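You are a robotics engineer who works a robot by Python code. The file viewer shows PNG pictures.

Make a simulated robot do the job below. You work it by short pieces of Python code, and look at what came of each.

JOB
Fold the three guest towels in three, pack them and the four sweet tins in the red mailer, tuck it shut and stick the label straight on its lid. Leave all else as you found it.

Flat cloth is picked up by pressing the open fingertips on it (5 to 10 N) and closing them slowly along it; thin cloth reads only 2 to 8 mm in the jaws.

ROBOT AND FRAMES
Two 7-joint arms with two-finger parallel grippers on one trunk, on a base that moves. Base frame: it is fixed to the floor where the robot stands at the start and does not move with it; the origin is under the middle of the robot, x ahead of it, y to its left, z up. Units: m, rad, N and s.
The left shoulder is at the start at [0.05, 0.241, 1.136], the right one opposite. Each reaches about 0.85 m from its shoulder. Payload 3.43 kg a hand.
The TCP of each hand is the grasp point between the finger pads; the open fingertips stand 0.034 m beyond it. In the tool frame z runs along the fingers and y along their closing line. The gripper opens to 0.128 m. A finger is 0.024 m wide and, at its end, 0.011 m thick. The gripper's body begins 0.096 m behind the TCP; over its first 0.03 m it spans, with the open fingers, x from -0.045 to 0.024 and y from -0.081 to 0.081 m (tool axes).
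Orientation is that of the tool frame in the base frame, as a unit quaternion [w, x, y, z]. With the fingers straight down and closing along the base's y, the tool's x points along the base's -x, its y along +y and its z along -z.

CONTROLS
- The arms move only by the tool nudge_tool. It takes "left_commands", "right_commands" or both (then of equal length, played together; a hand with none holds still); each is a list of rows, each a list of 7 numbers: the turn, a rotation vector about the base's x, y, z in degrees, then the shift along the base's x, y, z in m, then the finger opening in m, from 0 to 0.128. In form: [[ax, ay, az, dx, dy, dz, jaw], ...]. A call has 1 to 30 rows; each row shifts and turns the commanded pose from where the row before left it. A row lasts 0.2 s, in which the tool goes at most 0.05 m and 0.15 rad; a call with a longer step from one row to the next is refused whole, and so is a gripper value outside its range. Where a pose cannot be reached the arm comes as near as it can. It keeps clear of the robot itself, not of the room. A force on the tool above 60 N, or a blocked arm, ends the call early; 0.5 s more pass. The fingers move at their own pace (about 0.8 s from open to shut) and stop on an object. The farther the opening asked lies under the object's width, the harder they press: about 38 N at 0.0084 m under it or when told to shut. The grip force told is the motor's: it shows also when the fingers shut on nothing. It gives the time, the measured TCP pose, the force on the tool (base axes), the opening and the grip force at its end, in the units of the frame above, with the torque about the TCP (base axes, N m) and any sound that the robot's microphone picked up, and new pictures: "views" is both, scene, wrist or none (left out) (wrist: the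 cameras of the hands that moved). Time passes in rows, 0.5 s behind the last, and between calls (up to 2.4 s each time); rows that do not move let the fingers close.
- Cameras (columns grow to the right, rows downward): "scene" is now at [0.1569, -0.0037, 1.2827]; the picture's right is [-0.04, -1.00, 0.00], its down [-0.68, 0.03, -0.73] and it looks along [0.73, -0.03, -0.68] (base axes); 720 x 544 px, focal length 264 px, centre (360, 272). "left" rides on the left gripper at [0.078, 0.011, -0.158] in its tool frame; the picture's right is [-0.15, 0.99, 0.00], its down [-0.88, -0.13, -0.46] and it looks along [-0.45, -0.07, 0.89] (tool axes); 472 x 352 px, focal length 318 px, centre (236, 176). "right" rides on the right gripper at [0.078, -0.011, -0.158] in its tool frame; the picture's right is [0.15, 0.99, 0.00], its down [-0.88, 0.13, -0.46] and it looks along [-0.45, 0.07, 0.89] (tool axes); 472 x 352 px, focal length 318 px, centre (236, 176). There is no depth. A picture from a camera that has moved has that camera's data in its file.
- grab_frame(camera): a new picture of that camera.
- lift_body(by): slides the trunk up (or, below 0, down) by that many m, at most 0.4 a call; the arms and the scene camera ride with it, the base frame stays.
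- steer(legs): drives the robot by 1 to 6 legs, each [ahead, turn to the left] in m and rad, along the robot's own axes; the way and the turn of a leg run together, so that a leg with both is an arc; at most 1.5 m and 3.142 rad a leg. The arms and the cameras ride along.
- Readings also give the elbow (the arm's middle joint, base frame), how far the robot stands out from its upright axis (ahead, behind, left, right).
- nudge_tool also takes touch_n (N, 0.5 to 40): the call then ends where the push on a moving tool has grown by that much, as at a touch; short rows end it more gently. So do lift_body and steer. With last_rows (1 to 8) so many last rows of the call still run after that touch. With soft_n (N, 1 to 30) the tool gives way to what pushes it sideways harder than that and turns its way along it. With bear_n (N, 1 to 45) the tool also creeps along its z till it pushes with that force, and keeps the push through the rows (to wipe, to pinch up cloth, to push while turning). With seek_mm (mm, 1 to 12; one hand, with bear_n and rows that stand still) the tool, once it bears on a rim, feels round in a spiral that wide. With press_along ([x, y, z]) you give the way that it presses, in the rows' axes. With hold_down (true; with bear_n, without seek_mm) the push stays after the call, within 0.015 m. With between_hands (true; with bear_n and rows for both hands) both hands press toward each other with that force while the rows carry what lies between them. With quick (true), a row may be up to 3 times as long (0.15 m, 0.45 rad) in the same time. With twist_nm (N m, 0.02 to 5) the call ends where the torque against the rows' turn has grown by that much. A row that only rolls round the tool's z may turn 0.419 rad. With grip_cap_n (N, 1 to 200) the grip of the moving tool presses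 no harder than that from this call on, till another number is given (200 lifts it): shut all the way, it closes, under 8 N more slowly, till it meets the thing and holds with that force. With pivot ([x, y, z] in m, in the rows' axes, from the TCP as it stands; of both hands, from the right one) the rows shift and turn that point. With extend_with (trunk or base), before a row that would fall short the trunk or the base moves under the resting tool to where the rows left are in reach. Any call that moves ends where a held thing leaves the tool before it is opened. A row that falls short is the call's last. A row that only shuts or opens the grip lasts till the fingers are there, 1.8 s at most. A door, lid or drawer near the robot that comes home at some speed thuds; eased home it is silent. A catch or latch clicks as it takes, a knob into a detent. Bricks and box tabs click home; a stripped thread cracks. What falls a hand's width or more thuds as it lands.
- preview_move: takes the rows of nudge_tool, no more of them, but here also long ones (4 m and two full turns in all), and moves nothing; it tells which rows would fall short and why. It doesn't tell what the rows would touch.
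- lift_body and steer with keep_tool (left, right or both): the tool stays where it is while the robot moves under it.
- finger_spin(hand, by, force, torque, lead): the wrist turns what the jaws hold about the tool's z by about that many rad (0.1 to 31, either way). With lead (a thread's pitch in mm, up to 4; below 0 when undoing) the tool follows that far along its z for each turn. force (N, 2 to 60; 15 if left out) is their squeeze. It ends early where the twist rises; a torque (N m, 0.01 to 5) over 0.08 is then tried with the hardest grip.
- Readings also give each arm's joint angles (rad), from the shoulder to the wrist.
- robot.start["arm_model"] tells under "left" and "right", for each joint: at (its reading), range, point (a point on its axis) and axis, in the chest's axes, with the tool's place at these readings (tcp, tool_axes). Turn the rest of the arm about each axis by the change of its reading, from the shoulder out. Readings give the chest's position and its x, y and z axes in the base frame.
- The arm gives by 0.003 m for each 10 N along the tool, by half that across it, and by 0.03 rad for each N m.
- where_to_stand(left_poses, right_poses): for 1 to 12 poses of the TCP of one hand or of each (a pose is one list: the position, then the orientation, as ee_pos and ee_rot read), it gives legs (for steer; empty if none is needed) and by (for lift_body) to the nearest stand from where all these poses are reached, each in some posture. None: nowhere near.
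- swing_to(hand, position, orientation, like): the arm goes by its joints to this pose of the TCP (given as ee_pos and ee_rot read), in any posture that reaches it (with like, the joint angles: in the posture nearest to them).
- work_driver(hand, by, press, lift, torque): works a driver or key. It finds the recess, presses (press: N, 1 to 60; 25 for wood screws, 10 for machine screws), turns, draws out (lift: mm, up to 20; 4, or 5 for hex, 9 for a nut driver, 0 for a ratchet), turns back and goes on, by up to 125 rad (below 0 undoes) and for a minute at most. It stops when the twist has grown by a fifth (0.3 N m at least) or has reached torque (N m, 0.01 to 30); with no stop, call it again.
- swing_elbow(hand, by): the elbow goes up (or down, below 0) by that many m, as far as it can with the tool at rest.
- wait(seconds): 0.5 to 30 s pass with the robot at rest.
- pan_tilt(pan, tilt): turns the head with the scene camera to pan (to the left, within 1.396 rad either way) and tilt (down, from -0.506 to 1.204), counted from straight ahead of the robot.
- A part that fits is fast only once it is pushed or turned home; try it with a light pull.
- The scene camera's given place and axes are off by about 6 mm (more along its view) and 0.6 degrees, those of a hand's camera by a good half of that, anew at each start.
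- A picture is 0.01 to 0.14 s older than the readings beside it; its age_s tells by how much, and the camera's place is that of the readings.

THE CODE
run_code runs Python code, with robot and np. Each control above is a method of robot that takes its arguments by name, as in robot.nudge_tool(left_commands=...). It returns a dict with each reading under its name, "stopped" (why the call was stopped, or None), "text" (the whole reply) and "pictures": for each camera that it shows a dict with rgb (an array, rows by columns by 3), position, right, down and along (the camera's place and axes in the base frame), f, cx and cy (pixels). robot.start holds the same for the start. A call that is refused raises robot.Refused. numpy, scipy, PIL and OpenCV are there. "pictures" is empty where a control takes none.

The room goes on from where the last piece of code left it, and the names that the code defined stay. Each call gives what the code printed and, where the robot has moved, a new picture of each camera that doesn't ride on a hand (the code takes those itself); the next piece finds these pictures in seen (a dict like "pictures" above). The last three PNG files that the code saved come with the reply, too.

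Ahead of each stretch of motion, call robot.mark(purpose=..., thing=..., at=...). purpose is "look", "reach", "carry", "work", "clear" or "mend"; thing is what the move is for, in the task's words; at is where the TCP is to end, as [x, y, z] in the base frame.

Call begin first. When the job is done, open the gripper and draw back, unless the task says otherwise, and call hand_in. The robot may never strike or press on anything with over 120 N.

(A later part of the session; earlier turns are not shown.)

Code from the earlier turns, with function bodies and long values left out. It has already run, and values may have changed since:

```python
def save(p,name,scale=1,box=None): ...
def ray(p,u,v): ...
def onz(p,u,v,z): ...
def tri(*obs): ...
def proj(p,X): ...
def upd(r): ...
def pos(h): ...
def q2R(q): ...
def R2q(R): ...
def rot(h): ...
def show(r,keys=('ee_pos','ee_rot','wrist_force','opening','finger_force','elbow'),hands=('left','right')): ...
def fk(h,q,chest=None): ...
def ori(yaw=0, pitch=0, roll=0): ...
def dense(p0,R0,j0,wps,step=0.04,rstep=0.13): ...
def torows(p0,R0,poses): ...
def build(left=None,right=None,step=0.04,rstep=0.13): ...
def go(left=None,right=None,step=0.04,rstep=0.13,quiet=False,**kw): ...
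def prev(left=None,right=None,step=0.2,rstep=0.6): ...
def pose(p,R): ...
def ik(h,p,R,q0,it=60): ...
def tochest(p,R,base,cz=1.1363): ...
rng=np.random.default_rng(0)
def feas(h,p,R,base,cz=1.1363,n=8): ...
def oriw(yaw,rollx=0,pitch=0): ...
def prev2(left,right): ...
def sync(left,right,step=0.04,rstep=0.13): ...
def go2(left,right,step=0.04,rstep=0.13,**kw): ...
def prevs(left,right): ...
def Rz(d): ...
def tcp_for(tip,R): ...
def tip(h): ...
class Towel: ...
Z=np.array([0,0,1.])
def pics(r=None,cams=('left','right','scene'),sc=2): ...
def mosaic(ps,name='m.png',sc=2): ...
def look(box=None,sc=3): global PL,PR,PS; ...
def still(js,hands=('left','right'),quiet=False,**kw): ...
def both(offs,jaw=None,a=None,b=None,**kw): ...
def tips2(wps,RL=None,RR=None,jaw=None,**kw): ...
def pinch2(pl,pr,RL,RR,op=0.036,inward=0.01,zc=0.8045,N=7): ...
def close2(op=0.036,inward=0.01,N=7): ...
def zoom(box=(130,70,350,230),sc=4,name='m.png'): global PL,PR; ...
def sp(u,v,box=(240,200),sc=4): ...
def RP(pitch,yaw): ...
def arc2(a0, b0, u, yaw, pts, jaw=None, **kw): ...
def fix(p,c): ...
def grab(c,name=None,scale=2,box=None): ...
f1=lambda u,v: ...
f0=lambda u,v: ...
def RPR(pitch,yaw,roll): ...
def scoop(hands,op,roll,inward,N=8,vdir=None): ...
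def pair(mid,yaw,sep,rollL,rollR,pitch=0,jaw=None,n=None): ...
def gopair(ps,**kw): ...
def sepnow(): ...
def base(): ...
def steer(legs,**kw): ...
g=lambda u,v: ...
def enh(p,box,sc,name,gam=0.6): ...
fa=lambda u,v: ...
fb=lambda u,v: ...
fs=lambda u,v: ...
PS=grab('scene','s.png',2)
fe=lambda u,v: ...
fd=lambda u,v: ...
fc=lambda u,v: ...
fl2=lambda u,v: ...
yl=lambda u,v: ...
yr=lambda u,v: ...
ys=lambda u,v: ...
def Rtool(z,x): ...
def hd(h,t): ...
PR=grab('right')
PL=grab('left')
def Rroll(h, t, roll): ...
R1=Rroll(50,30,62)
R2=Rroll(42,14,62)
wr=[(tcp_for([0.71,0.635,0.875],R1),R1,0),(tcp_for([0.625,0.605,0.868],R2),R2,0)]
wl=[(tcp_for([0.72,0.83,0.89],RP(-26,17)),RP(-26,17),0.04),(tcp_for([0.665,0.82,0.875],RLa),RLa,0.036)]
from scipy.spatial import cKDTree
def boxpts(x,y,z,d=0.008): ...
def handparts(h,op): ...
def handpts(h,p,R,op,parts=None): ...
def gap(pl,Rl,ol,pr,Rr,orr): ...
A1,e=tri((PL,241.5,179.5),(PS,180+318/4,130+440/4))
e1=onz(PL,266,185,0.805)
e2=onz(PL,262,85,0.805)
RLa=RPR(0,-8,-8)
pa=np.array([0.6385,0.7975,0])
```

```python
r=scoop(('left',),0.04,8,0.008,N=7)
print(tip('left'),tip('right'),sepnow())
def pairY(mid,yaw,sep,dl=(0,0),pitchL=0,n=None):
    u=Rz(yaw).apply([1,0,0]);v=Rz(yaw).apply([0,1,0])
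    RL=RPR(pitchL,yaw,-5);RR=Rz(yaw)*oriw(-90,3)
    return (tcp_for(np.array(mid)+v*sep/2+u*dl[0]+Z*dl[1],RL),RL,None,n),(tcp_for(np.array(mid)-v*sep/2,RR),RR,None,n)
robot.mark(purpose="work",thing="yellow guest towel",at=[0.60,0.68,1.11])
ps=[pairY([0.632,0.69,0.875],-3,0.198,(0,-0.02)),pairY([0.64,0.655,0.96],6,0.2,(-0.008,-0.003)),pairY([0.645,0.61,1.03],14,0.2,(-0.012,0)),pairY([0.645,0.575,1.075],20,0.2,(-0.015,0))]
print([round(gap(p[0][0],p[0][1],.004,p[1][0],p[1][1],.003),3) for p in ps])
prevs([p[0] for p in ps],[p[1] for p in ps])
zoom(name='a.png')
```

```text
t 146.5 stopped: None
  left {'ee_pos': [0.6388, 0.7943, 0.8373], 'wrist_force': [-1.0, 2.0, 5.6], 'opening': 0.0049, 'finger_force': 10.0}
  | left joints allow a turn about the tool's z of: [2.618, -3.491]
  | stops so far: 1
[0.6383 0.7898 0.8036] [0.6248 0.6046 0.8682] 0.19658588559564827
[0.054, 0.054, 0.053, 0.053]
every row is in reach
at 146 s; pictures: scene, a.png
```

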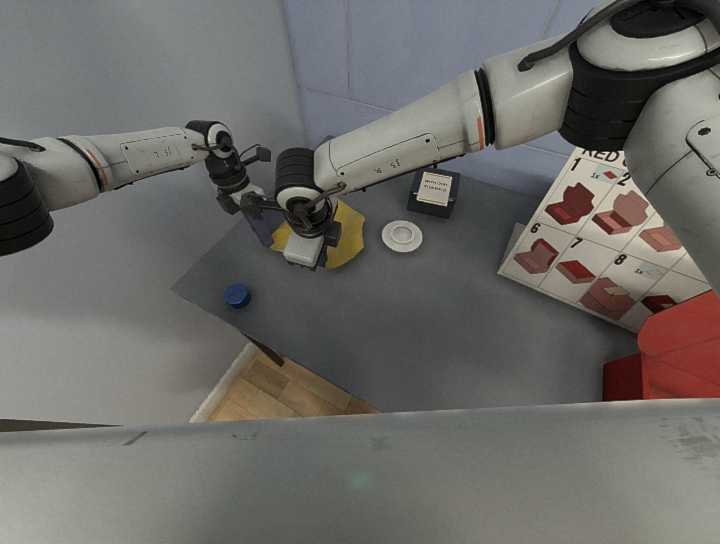

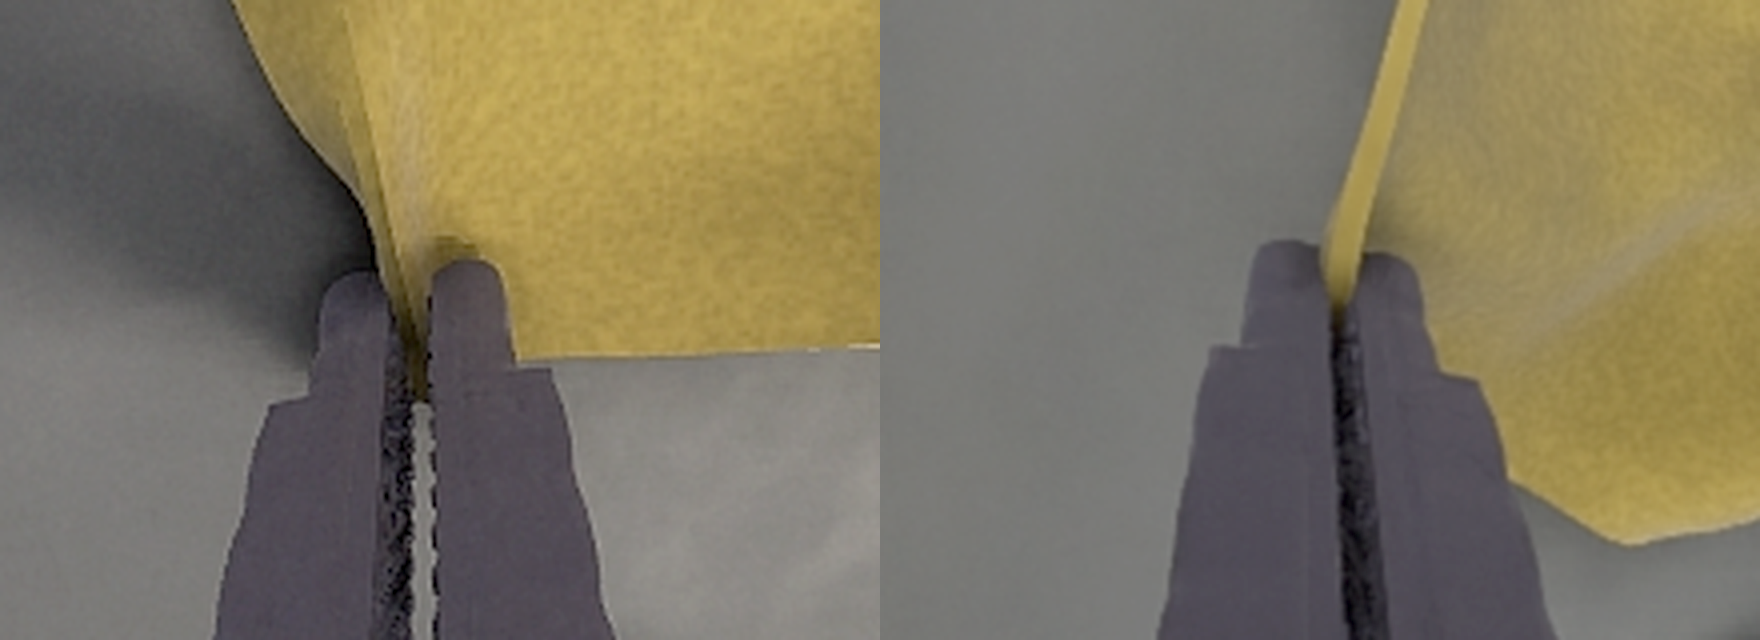

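```python
r=gopair(ps,step=0.025)
look((160,60,520,380),3)
```

```text
t 149.9 stopped: None
  left {'ee_pos': [0.5952, 0.6657, 1.106], 'ee_rot': [0.042, 0.984, 0.174, 0.006], 'wrist_force': [-0.6, 0.1, -0.4], 'opening': 0.0049, 'finger_force': 10.1, 'elbow': [0.305, 0.783, 1.338]}
  right {'ee_pos': [0.6804, 0.4803, 1.1093], 'ee_rot': [-0.021, 0.576, 0.817, 0.015], 'wrist_force': [-0.8, -0.1, -0.8], 'opening': 0.0027, 'finger_force': 37.9, 'elbow': [0.708, 0.169, 1.338]}
  | left joints allow a turn about the tool's z of: [3.84, -2.618]
  | right joints allow a turn about the tool's z of: [3.665, -2.793]
  | stops so far: 1
at 150 s; pictures: scene, l.png, r.png, s.png
```

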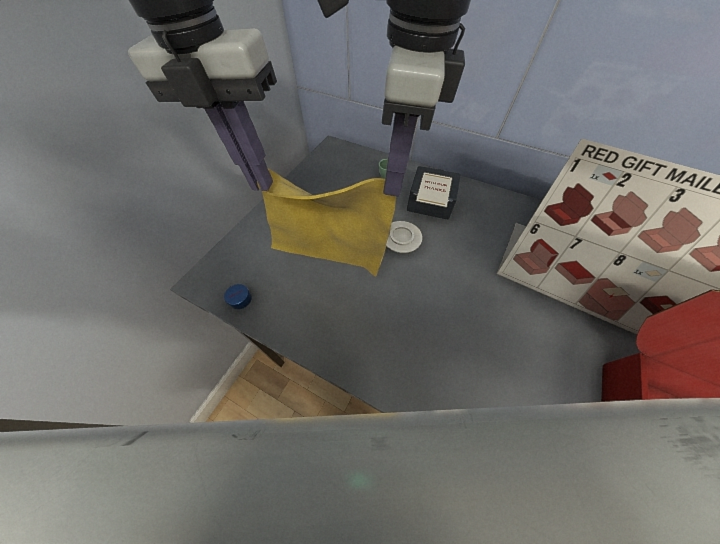

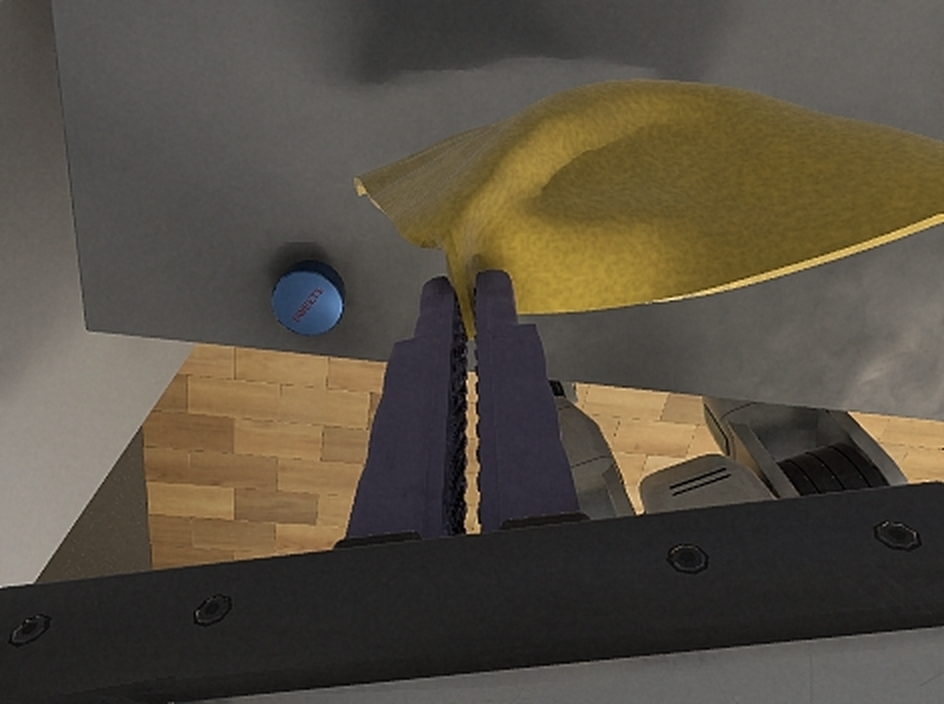

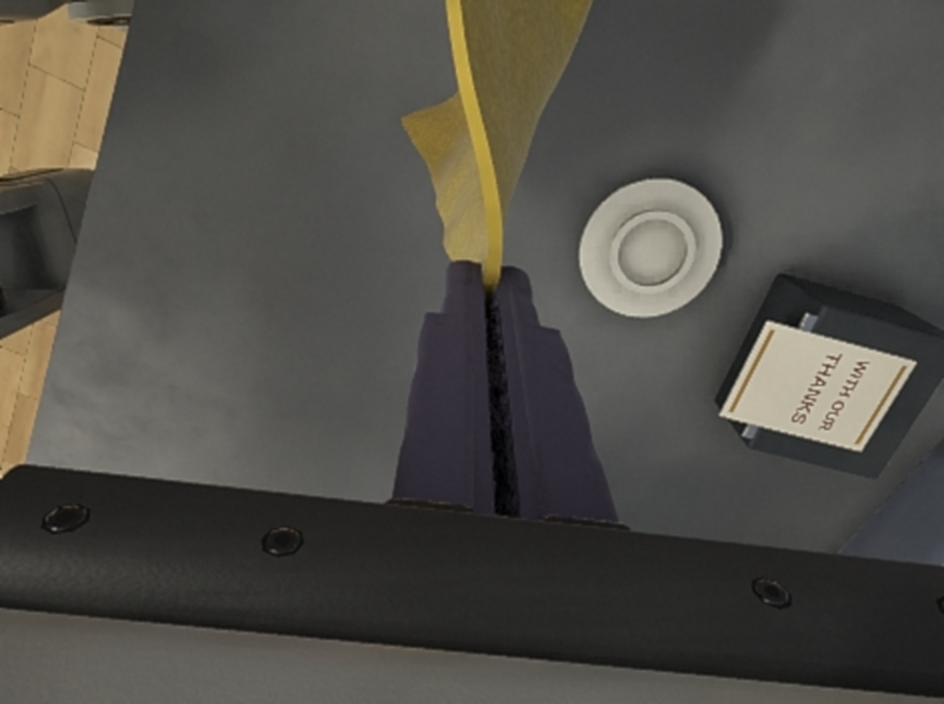

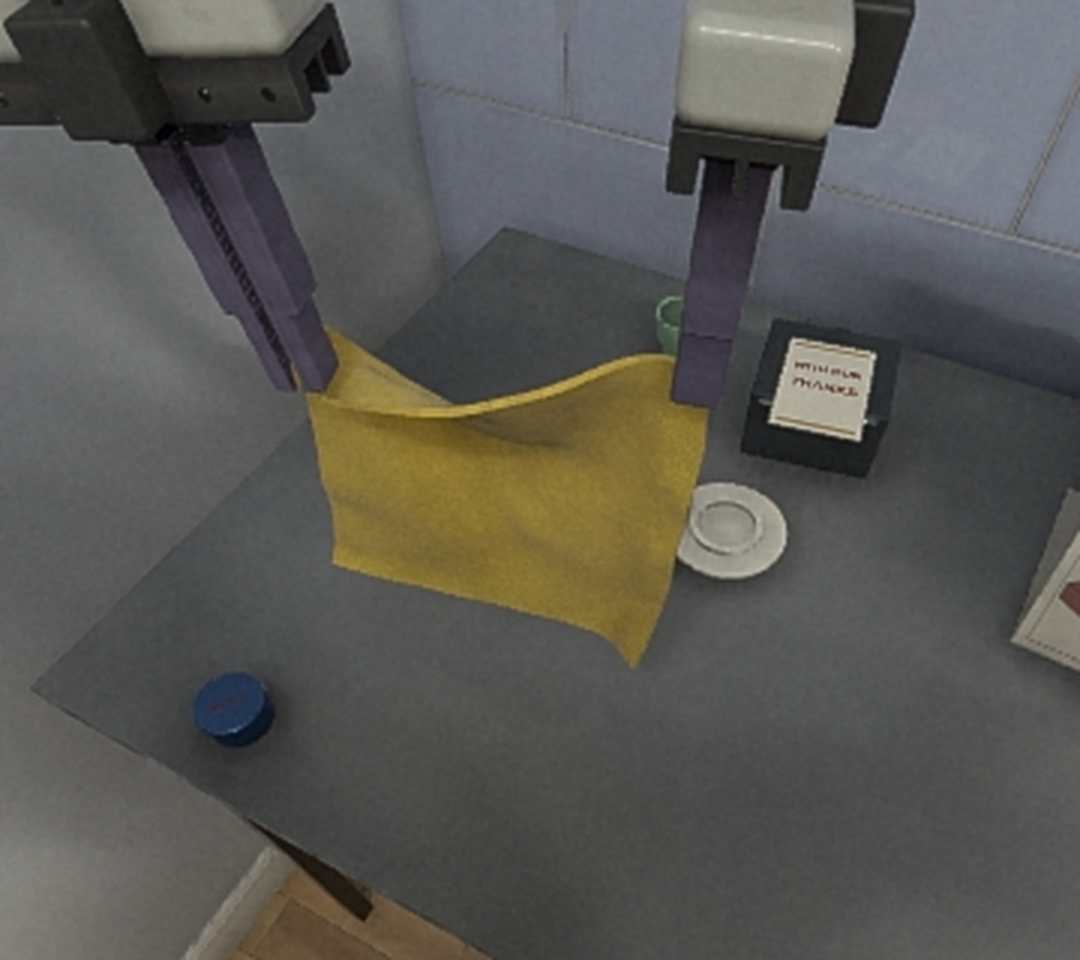

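```python
g3=lambda u,v:(160+u/3,60+v/3)
BRc=tri((PS,*g3(636,667)),(PR,201,59.5));print('BR',BRc)
BLc=tri((PS,*g3(334,563)),(PL,177.5,90));print('BL?',BLc)
print(tip('left'),tip('right'))
u_=Rz(20).apply([1,0,0]);v_=Rz(20).apply([0,1,0]);m0=np.array([0.645,0.575,0])
for z in (0.83,0.84,0.85):
    print(z,[((onz(PS,*g3(*q),z)-m0)@u_).round(3) for q in [(334,563),(470,598),(595,632),(636,667)]],[((onz(PS,*g3(*q),z)-m0)@v_).round(3) for q in [(334,563),(470,598),(595,632),(636,667)]])
print('label',onz(PR,360,208,0.87))
```

```text
BR (array([0.6247, 0.488 , 0.8807]), [0.0082, 0.0082])
BL? (array([0.592 , 0.711 , 0.8934]), [0.0038, 0.0038])
[0.5961 0.663  1.0721] [0.6798 0.482  1.0753]
0.83 [np.float64(0.042), np.float64(0.025), np.float64(0.009), np.float64(-0.017)] [np.float64(0.176), np.float64(0.058), np.float64(-0.045), np.float64(-0.081)]
0.84 [np.float64(0.035), np.float64(0.019), np.float64(0.003), np.float64(-0.023)] [np.float64(0.171), np.float64(0.055), np.float64(-0.047), np.float64(-0.081)]
0.85 [np.float64(0.028), np.float64(0.012), np.float64(-0.004), np.float64(-0.029)] [np.float64(0.166), np.float64(0.052), np.float64(-0.048), np.float64(-0.082)]
label [0.9115 0.4179 0.87  ]
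at 150 s; pictures: none, as the robot has not moved
```

```python
robot.mark(purpose="work",thing="yellow guest towel",at=[0.61,0.66,1.065])
r=gopair([pairY([0.662,0.565,1.055],20,0.21,(-0.018,-0.022),n=3)])
look((160,60,520,380),3)
print(tip('left'),tip('right'))
```

```text
t 151.5 stopped: None
  left {'ee_pos': [0.6089, 0.6599, 1.0666], 'ee_rot': [0.049, 0.984, 0.173, 0.005], 'wrist_force': [-1.0, -1.8, 1.6], 'opening': 0.0049, 'finger_force': 9.5, 'elbow': [0.32, 0.783, 1.32]}
  right {'ee_pos': [0.6977, 0.465, 1.0885], 'ee_rot': [-0.022, 0.574, 0.818, 0.014], 'wrist_force': [-0.4, 1.8, -0.8], 'opening': 0.0027, 'finger_force': 38.1, 'elbow': [0.715, 0.153, 1.325]}
  | left joints allow a turn about the tool's z of: [3.84, -2.618]
  | right joints allow a turn about the tool's z of: [3.665, -2.793]
  | stops so far: 1
[0.6098 0.6567 1.0328] [0.697  0.4666 1.0545]
at 152 s; pictures: scene, l.png, r.png, s.png
```

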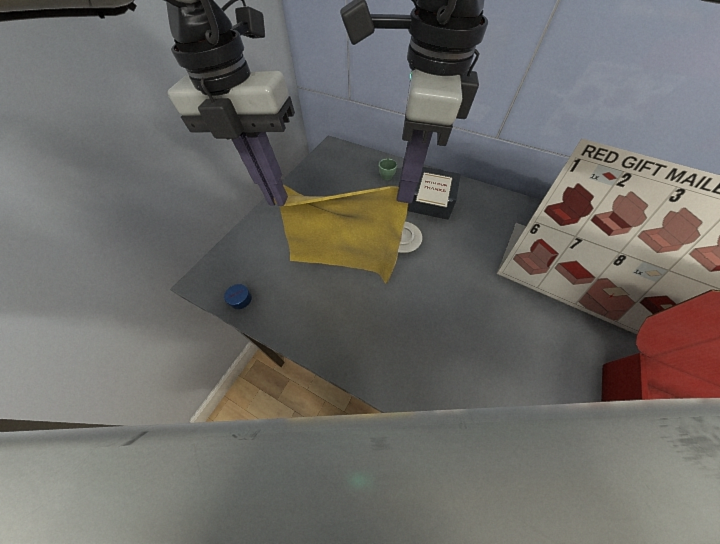

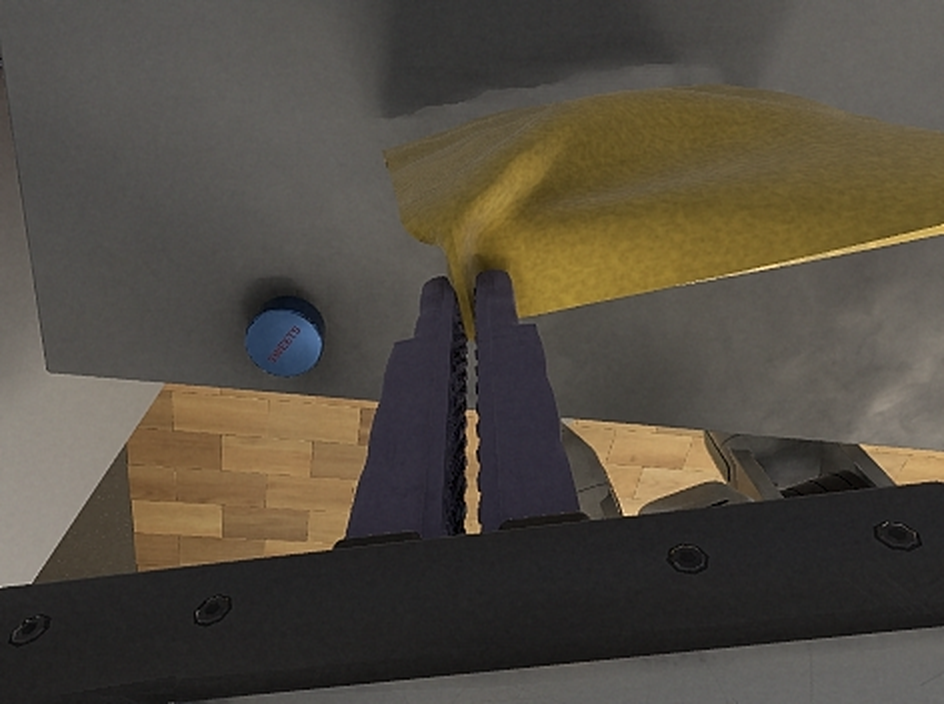

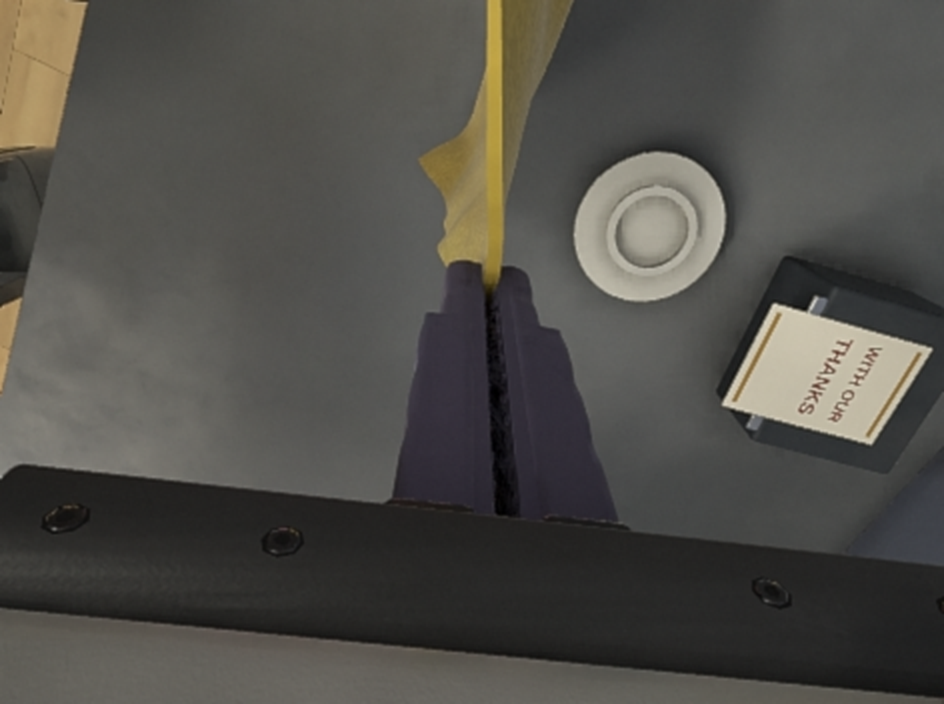

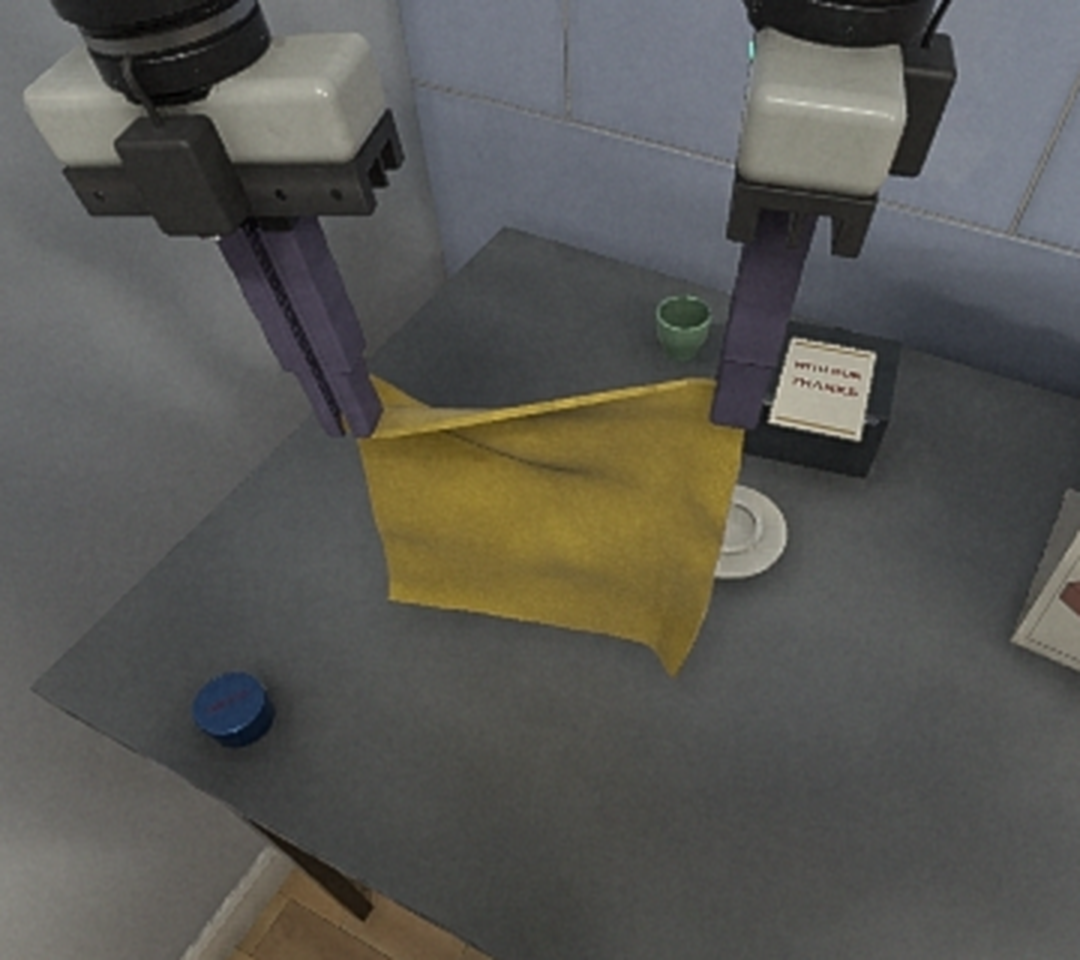

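```python
m0=np.array([0.662,0.565,0])
for n,X in (('BR',tri((PS,*g3(675,677)),(PR,209.5,80))),('BL',tri((PS,*g3(390,600)),(PL,192.5,76)))):
    print(n,X,(X[0]-m0)@u_,(X[0]-m0)@v_)
YH=(PL,PR,PS)
```

```text
BR (array([0.6565, 0.4613, 0.8418]), [0.0004, 0.0004]) -0.04063837023393213 -0.09558887064460543
BL (array([0.6172, 0.6913, 0.8306]), [0.0011, 0.0011]) 0.0010874302435157682 0.1339771657041513
at 152 s; pictures: none, as the robot has not moved
```

```python
def PY(al,z,dl=(-0.018,-0.022),sep=0.209,n=1): return pairY(m0+u_*al+Z*z,20,sep,dl,n=n)
robot.mark(purpose="work",thing="yellow guest towel",at=[0.515,0.625,0.98])
r=gopair([PY(0.002,1.04,n=2),PY(-0.012,1.024,n=2),PY(-0.04,1.008,n=2),PY(-0.07,0.992,n=2),PY(-0.098,0.972,n=2)])
look((200,130,480,380),4)
print(tip('left'),tip('right'))
```

```text
t 154.4 stopped: None
  left {'ee_pos': [0.5158, 0.6258, 0.9835], 'ee_rot': [0.041, 0.984, 0.173, 0.011], 'wrist_force': [0.7, -2.3, 1.0], 'opening': 0.0049, 'finger_force': 9.9, 'elbow': [0.272, 0.812, 1.3]}
  right {'ee_pos': [0.606, 0.4317, 1.0056], 'ee_rot': [-0.022, 0.571, 0.82, 0.016], 'wrist_force': [-0.8, 1.6, -2.2], 'opening': 0.0027, 'finger_force': 38.1, 'elbow': [0.723, 0.148, 1.305]}
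  | left joints allow a turn about the tool's z of: [4.014, -2.269]
  | right joints allow a turn about the tool's z of: [3.491, -3.142]
  | stops so far: 1
[0.517  0.6232 0.9496] [0.6054 0.4334 0.9717]
at 155 s; pictures: scene, l.png, r.png, s.png
```

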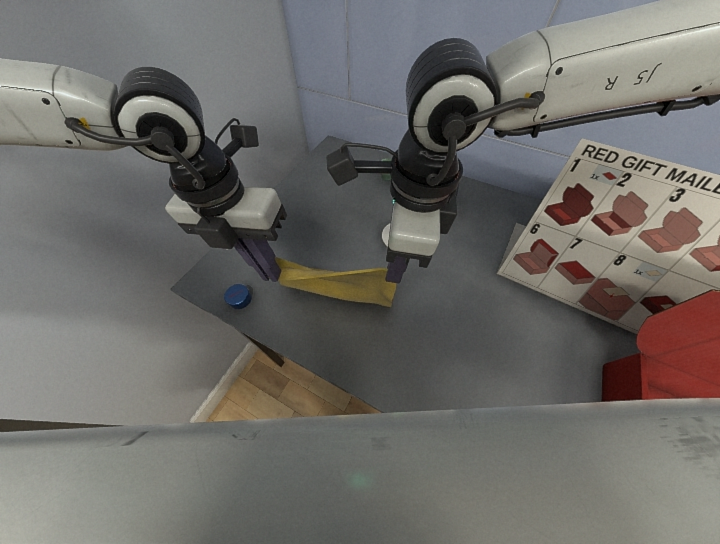

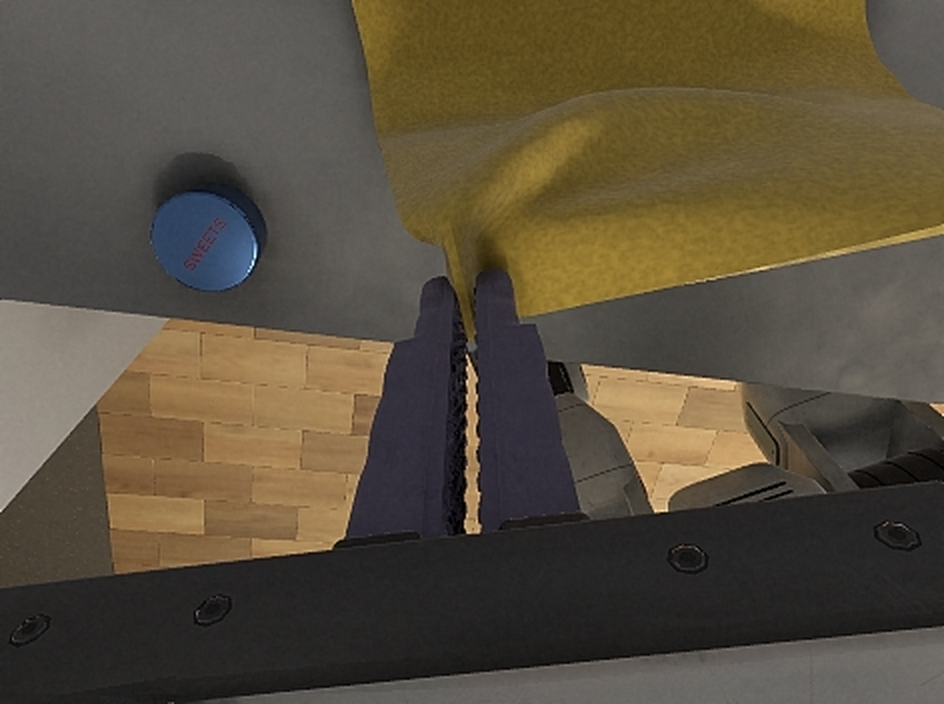

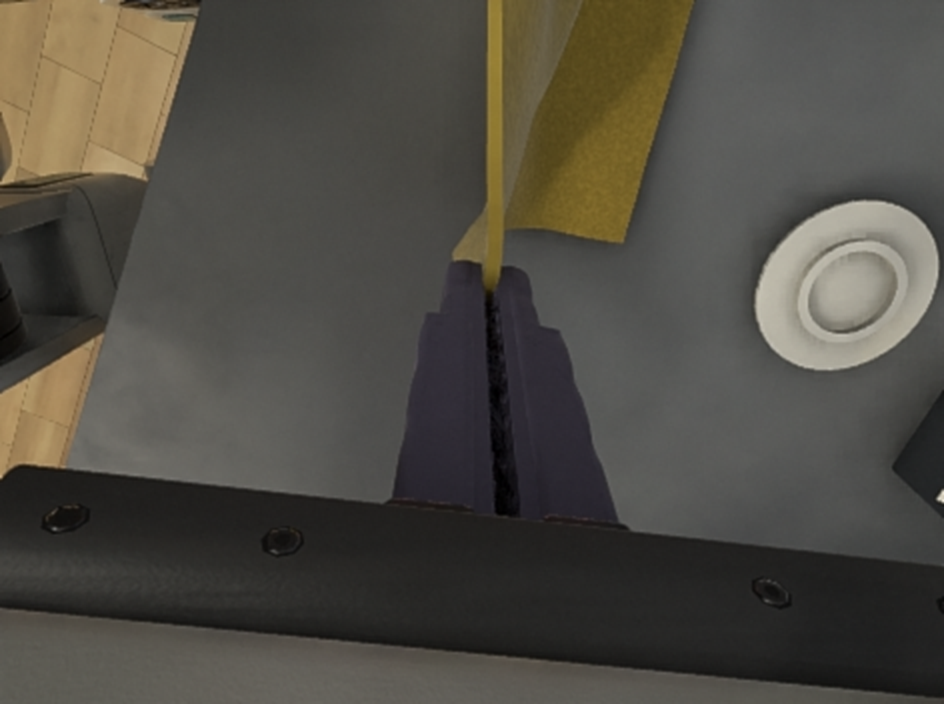

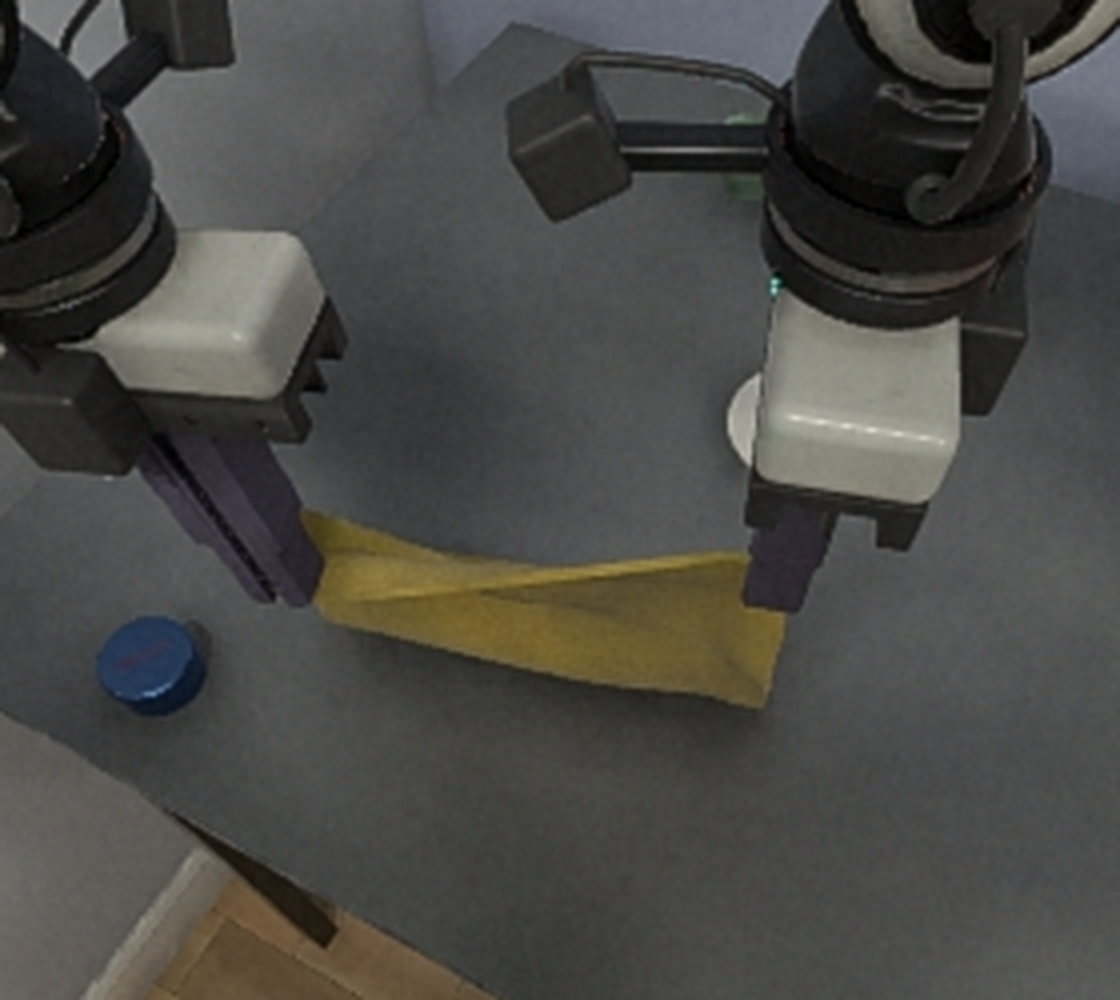

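```python
def al(X): return (round(float((X-m0)@u_),4),round(float((X-m0)@v_),4))
g4=lambda u,v:(200+u/4,130+v/4)
print('tail end',al(onz(PR,311.5,121,0.805)),al(onz(PR,347,0,0.805)))
print('bend',[al(onz(PS,*g4(*q),0.815)) for q in [(325,620),(520,668),(700,697),(765,709)]])
```

```text
tail end (-0.0127, -0.1172) (-0.0076, 0.0089)
bend [(-0.0606, 0.1407), (-0.0735, 0.023), (-0.0757, -0.0789), (-0.0774, -0.1149)]
at 155 s; pictures: none, as the robot has not moved
```

```python
robot.mark(purpose="work",thing="yellow guest towel",at=[0.58,0.646,0.91])
r=gopair([PY(-0.096,0.962),PY(-0.08,0.944),PY(-0.056,0.923),PY(-0.031,0.898)])
look((200,130,480,380),4)
```

```text
t 156.3 stopped: None
  left {'ee_pos': [0.579, 0.6497, 0.91], 'ee_rot': [0.045, 0.984, 0.173, 0.005], 'wrist_force': [0.2, -2.8, 0.4], 'opening': 0.0049, 'finger_force': 9.9, 'elbow': [0.325, 0.797, 1.258]}
  right {'ee_pos': [0.6685, 0.4548, 0.9322], 'ee_rot': [-0.019, 0.572, 0.82, 0.013], 'wrist_force': [-1.7, 1.7, -0.9], 'opening': 0.0027, 'finger_force': 38.2, 'elbow': [0.73, 0.165, 1.262]}
  | left joints allow a turn about the tool's z of: [3.84, -2.269]
  | right joints allow a turn about the tool's z of: [3.142, -2.793]
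  | stops so far: 1
at 156 s; pictures: scene, l.png, r.png, s.png
```

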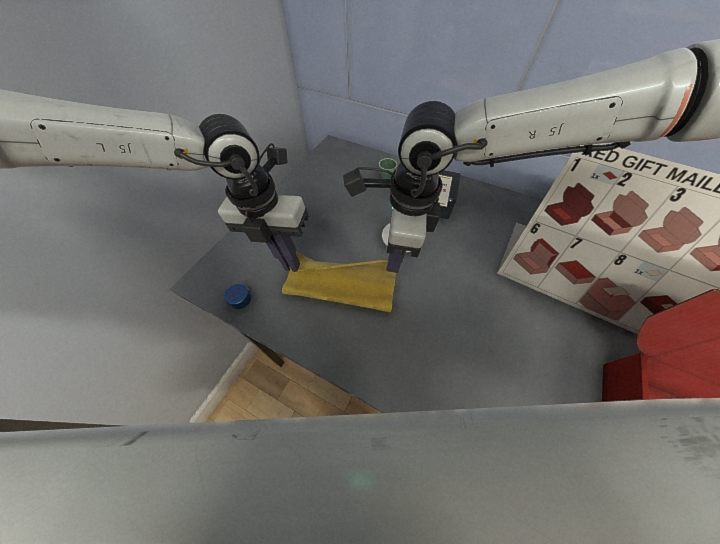

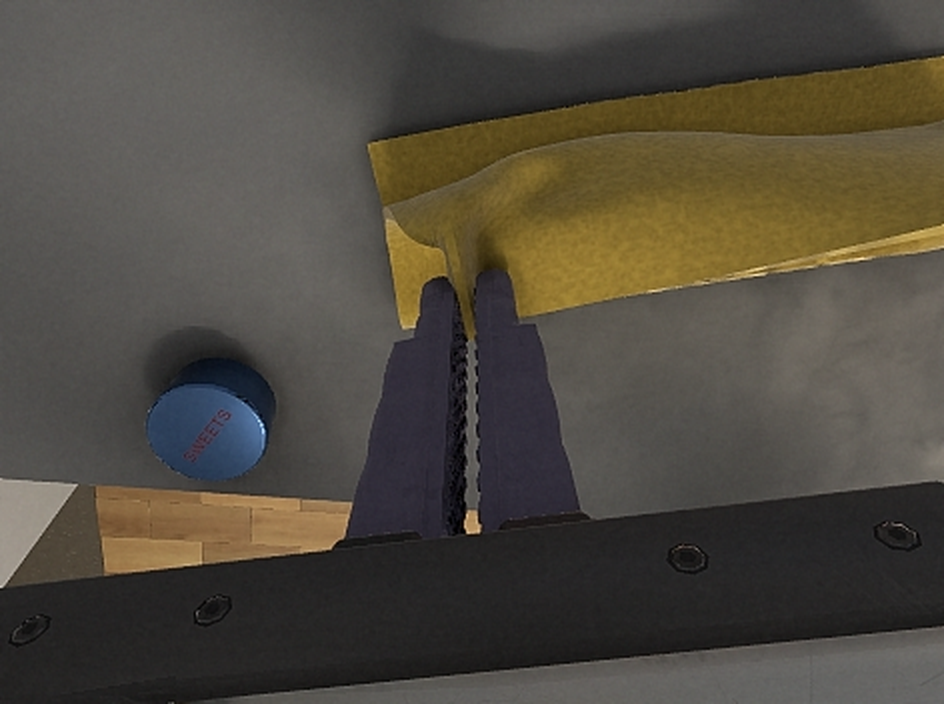

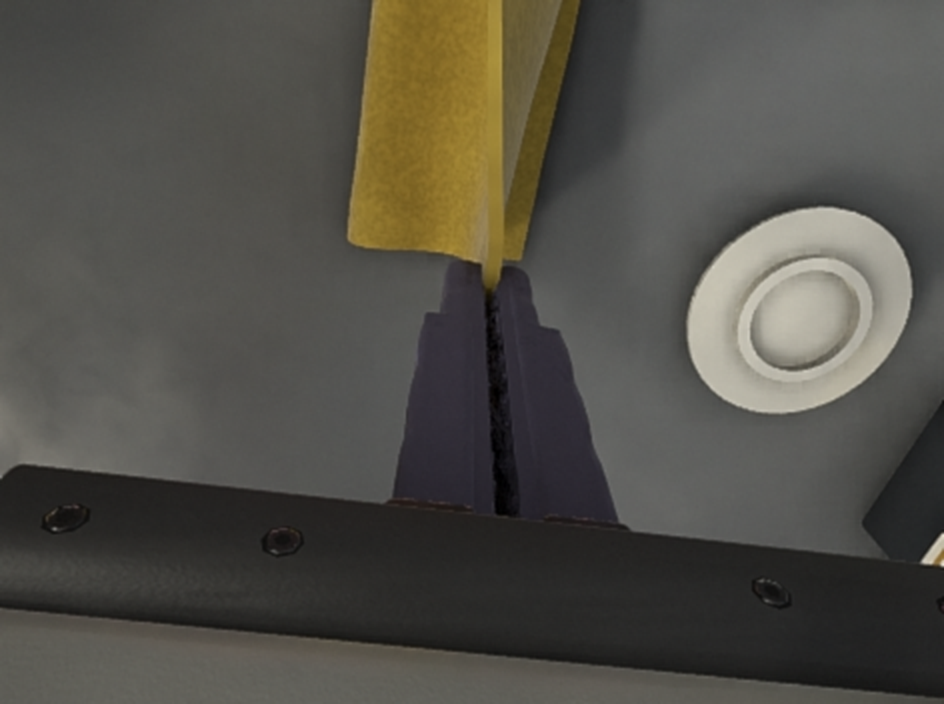

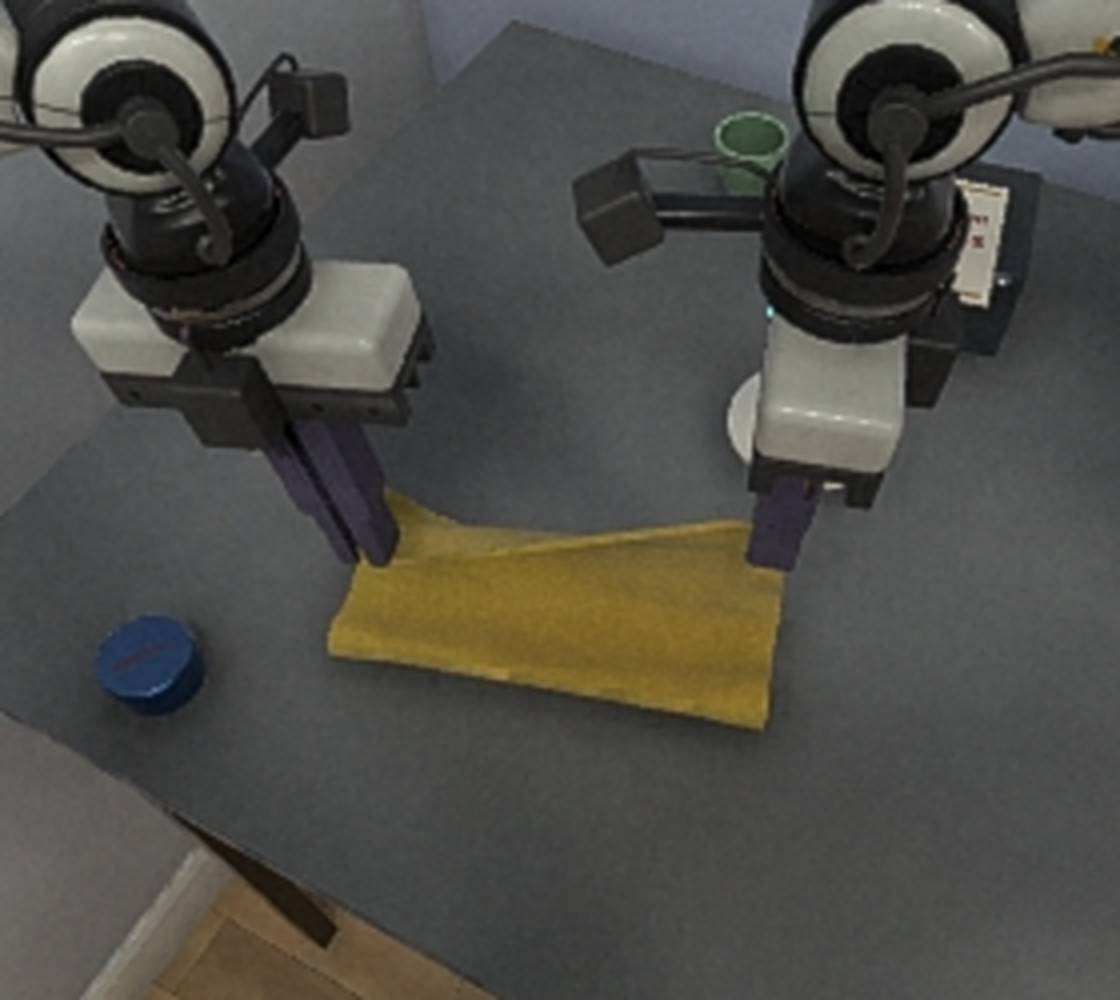

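```python
print('tail end',al(onz(PR,261.5,130,0.805)),al(onz(PL,184,71.5,0.805)),al(onz(PL,400,37,0.805)))
print('fold',al(onz(PR,174,120,0.812)),al(onz(PR,186,0,0.812)),al(onz(PL,201,164,0.812)),[al(onz(PS,*g4(*q),0.81)) for q in [(330,655),(540,688),(764,729)]])
```

```text
tail end (-0.0108, -0.1179) (-0.0057, 0.1327) (-0.0075, -0.0418)
fold (-0.0916, -0.1183) (-0.0886, -0.0217) (-0.0836, 0.1347) [(-0.0801, 0.1323), (-0.082, 0.01), (-0.0874, -0.1158)]
at 156 s; pictures: none, as the robot has not moved
```

```python
robot.mark(purpose="work",thing="yellow guest towel",at=[0.552,0.64,0.856])
r=gopair([PY(-0.019,0.879,(-0.024,-0.02)),PY(-0.027,0.856,(-0.022,-0.012)),PY(-0.049,0.839,(-0.016,-0.008)),PY(-0.071,0.829,(-0.009,-0.006))])
look((200,130,480,380),4)
```

```text
t 157.7 stopped: None
  left {'ee_pos': [0.5498, 0.6392, 0.8565], 'ee_rot': [0.04, 0.983, 0.177, 0.01], 'wrist_force': [1.6, -0.7, 1.2], 'opening': 0.0049, 'finger_force': 10.0, 'elbow': [0.323, 0.801, 1.239]}
  right {'ee_pos': [0.6322, 0.4399, 0.8629], 'ee_rot': [-0.024, 0.574, 0.818, 0.017], 'wrist_force': [-1.3, 1.6, 0.3], 'opening': 0.0027, 'finger_force': 38.1, 'elbow': [0.732, 0.175, 1.233]}
  | left joints allow a turn about the tool's z of: [3.84, -2.094]
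  | right joints allow a turn about the tool's z of: [2.967, -2.967]
  | stops so far: 1
at 158 s; pictures: scene, l.png, r.png, s.png
```

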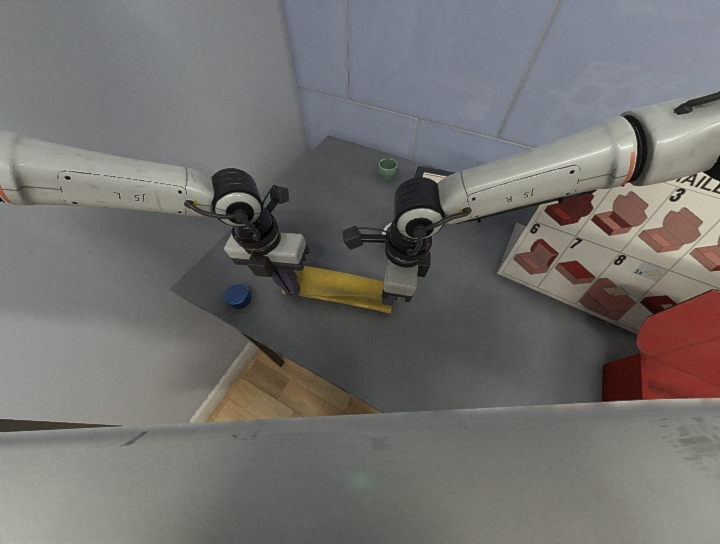

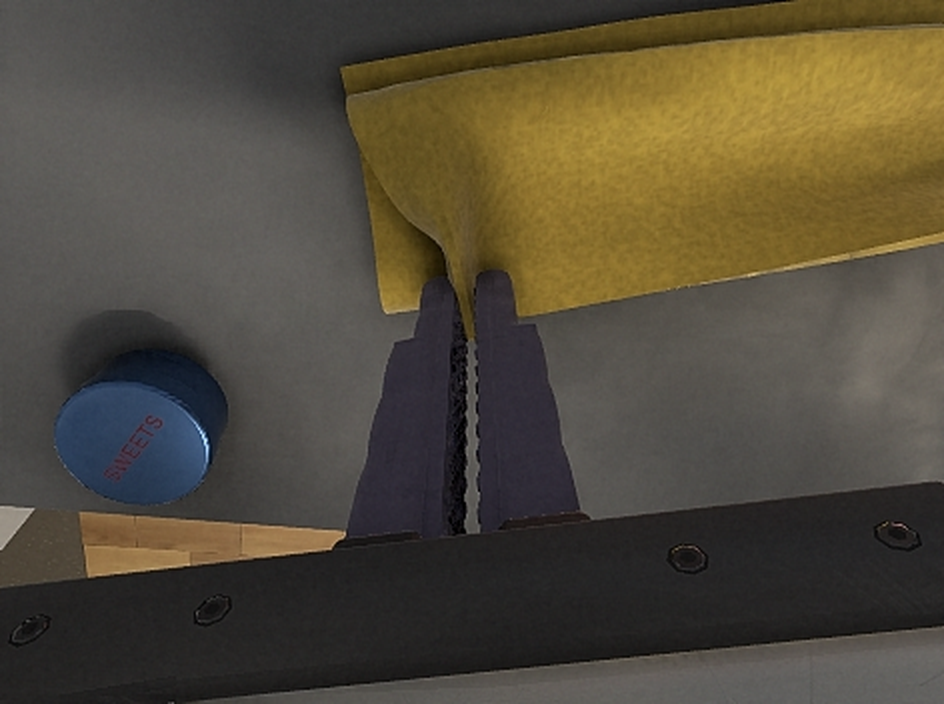

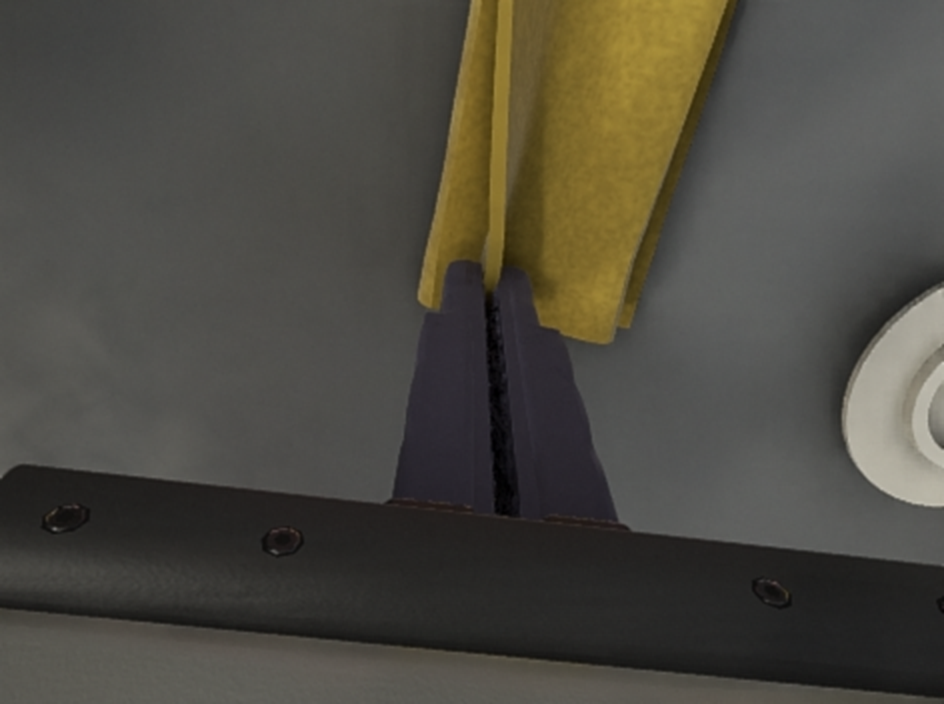

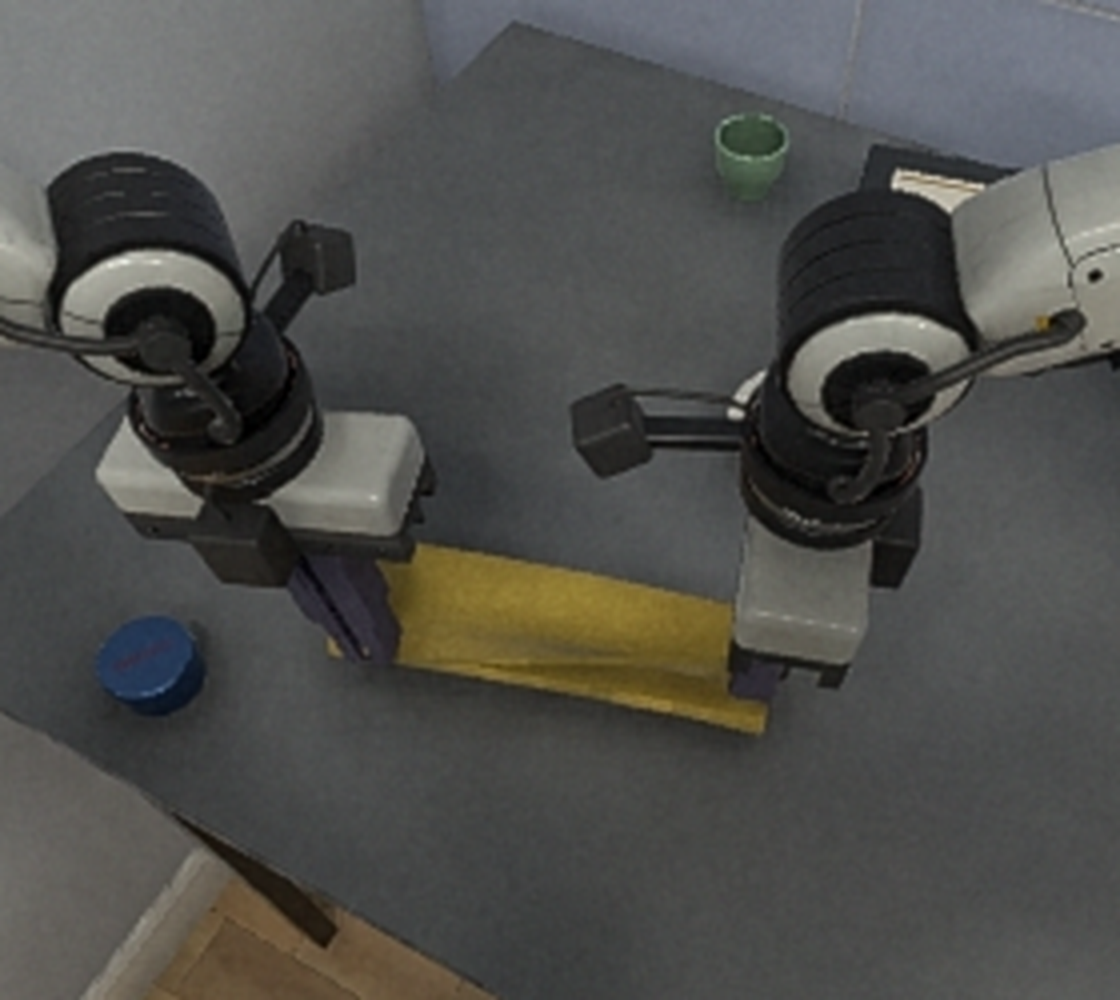

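```python
robot.mark(purpose="clear",thing="yellow guest towel",at=[0.58,0.66,0.875])
r=still([0.03],quiet=True)
yw=18.5
RLs,RRs=RPR(0,yw,-11),RPR(0,yw,11)
a1,b1=tip('left'),tip('right')
pl=m0+u_*(-0.045)+v_*0.1115; pr=m0+u_*(-0.051)+v_*(-0.0955)
r=go2([(tcp_for(a1+Z*0.025,rot('left')),None,0.036,2),(tcp_for(pl+Z*0.845,RLs),RLs,0.052)],[(tcp_for(b1+Z*0.03-u_*0.004,rot('right')),None,0.036,2),(tcp_for(pr+Z*0.845,RRs),RRs,0.052)],rstep=0.148)
look((200,130,480,380),4)
```

```text
t 161.7 stopped: None
  left {'ee_pos': [0.5793, 0.6602, 0.8779], 'ee_rot': [0.095, 0.983, 0.156, 0.013], 'wrist_force': [-2.2, -1.4, -1.0], 'opening': 0.052, 'finger_force': 0.0, 'elbow': [0.312, 0.807, 1.232]}
  right {'ee_pos': [0.6487, 0.4519, 0.8787], 'ee_rot': [-0.093, 0.983, 0.159, -0.017], 'wrist_force': [-0.8, -1.3, -1.3], 'opening': 0.0507, 'finger_force': 0.2, 'elbow': [0.736, 0.143, 1.227]}
  | left joints allow a turn about the tool's z of: [3.665, -2.443]
  | right joints allow a turn about the tool's z of: [1.396, -4.538]
  | stops so far: 1
at 162 s; pictures: scene, l.png, r.png, s.png
```

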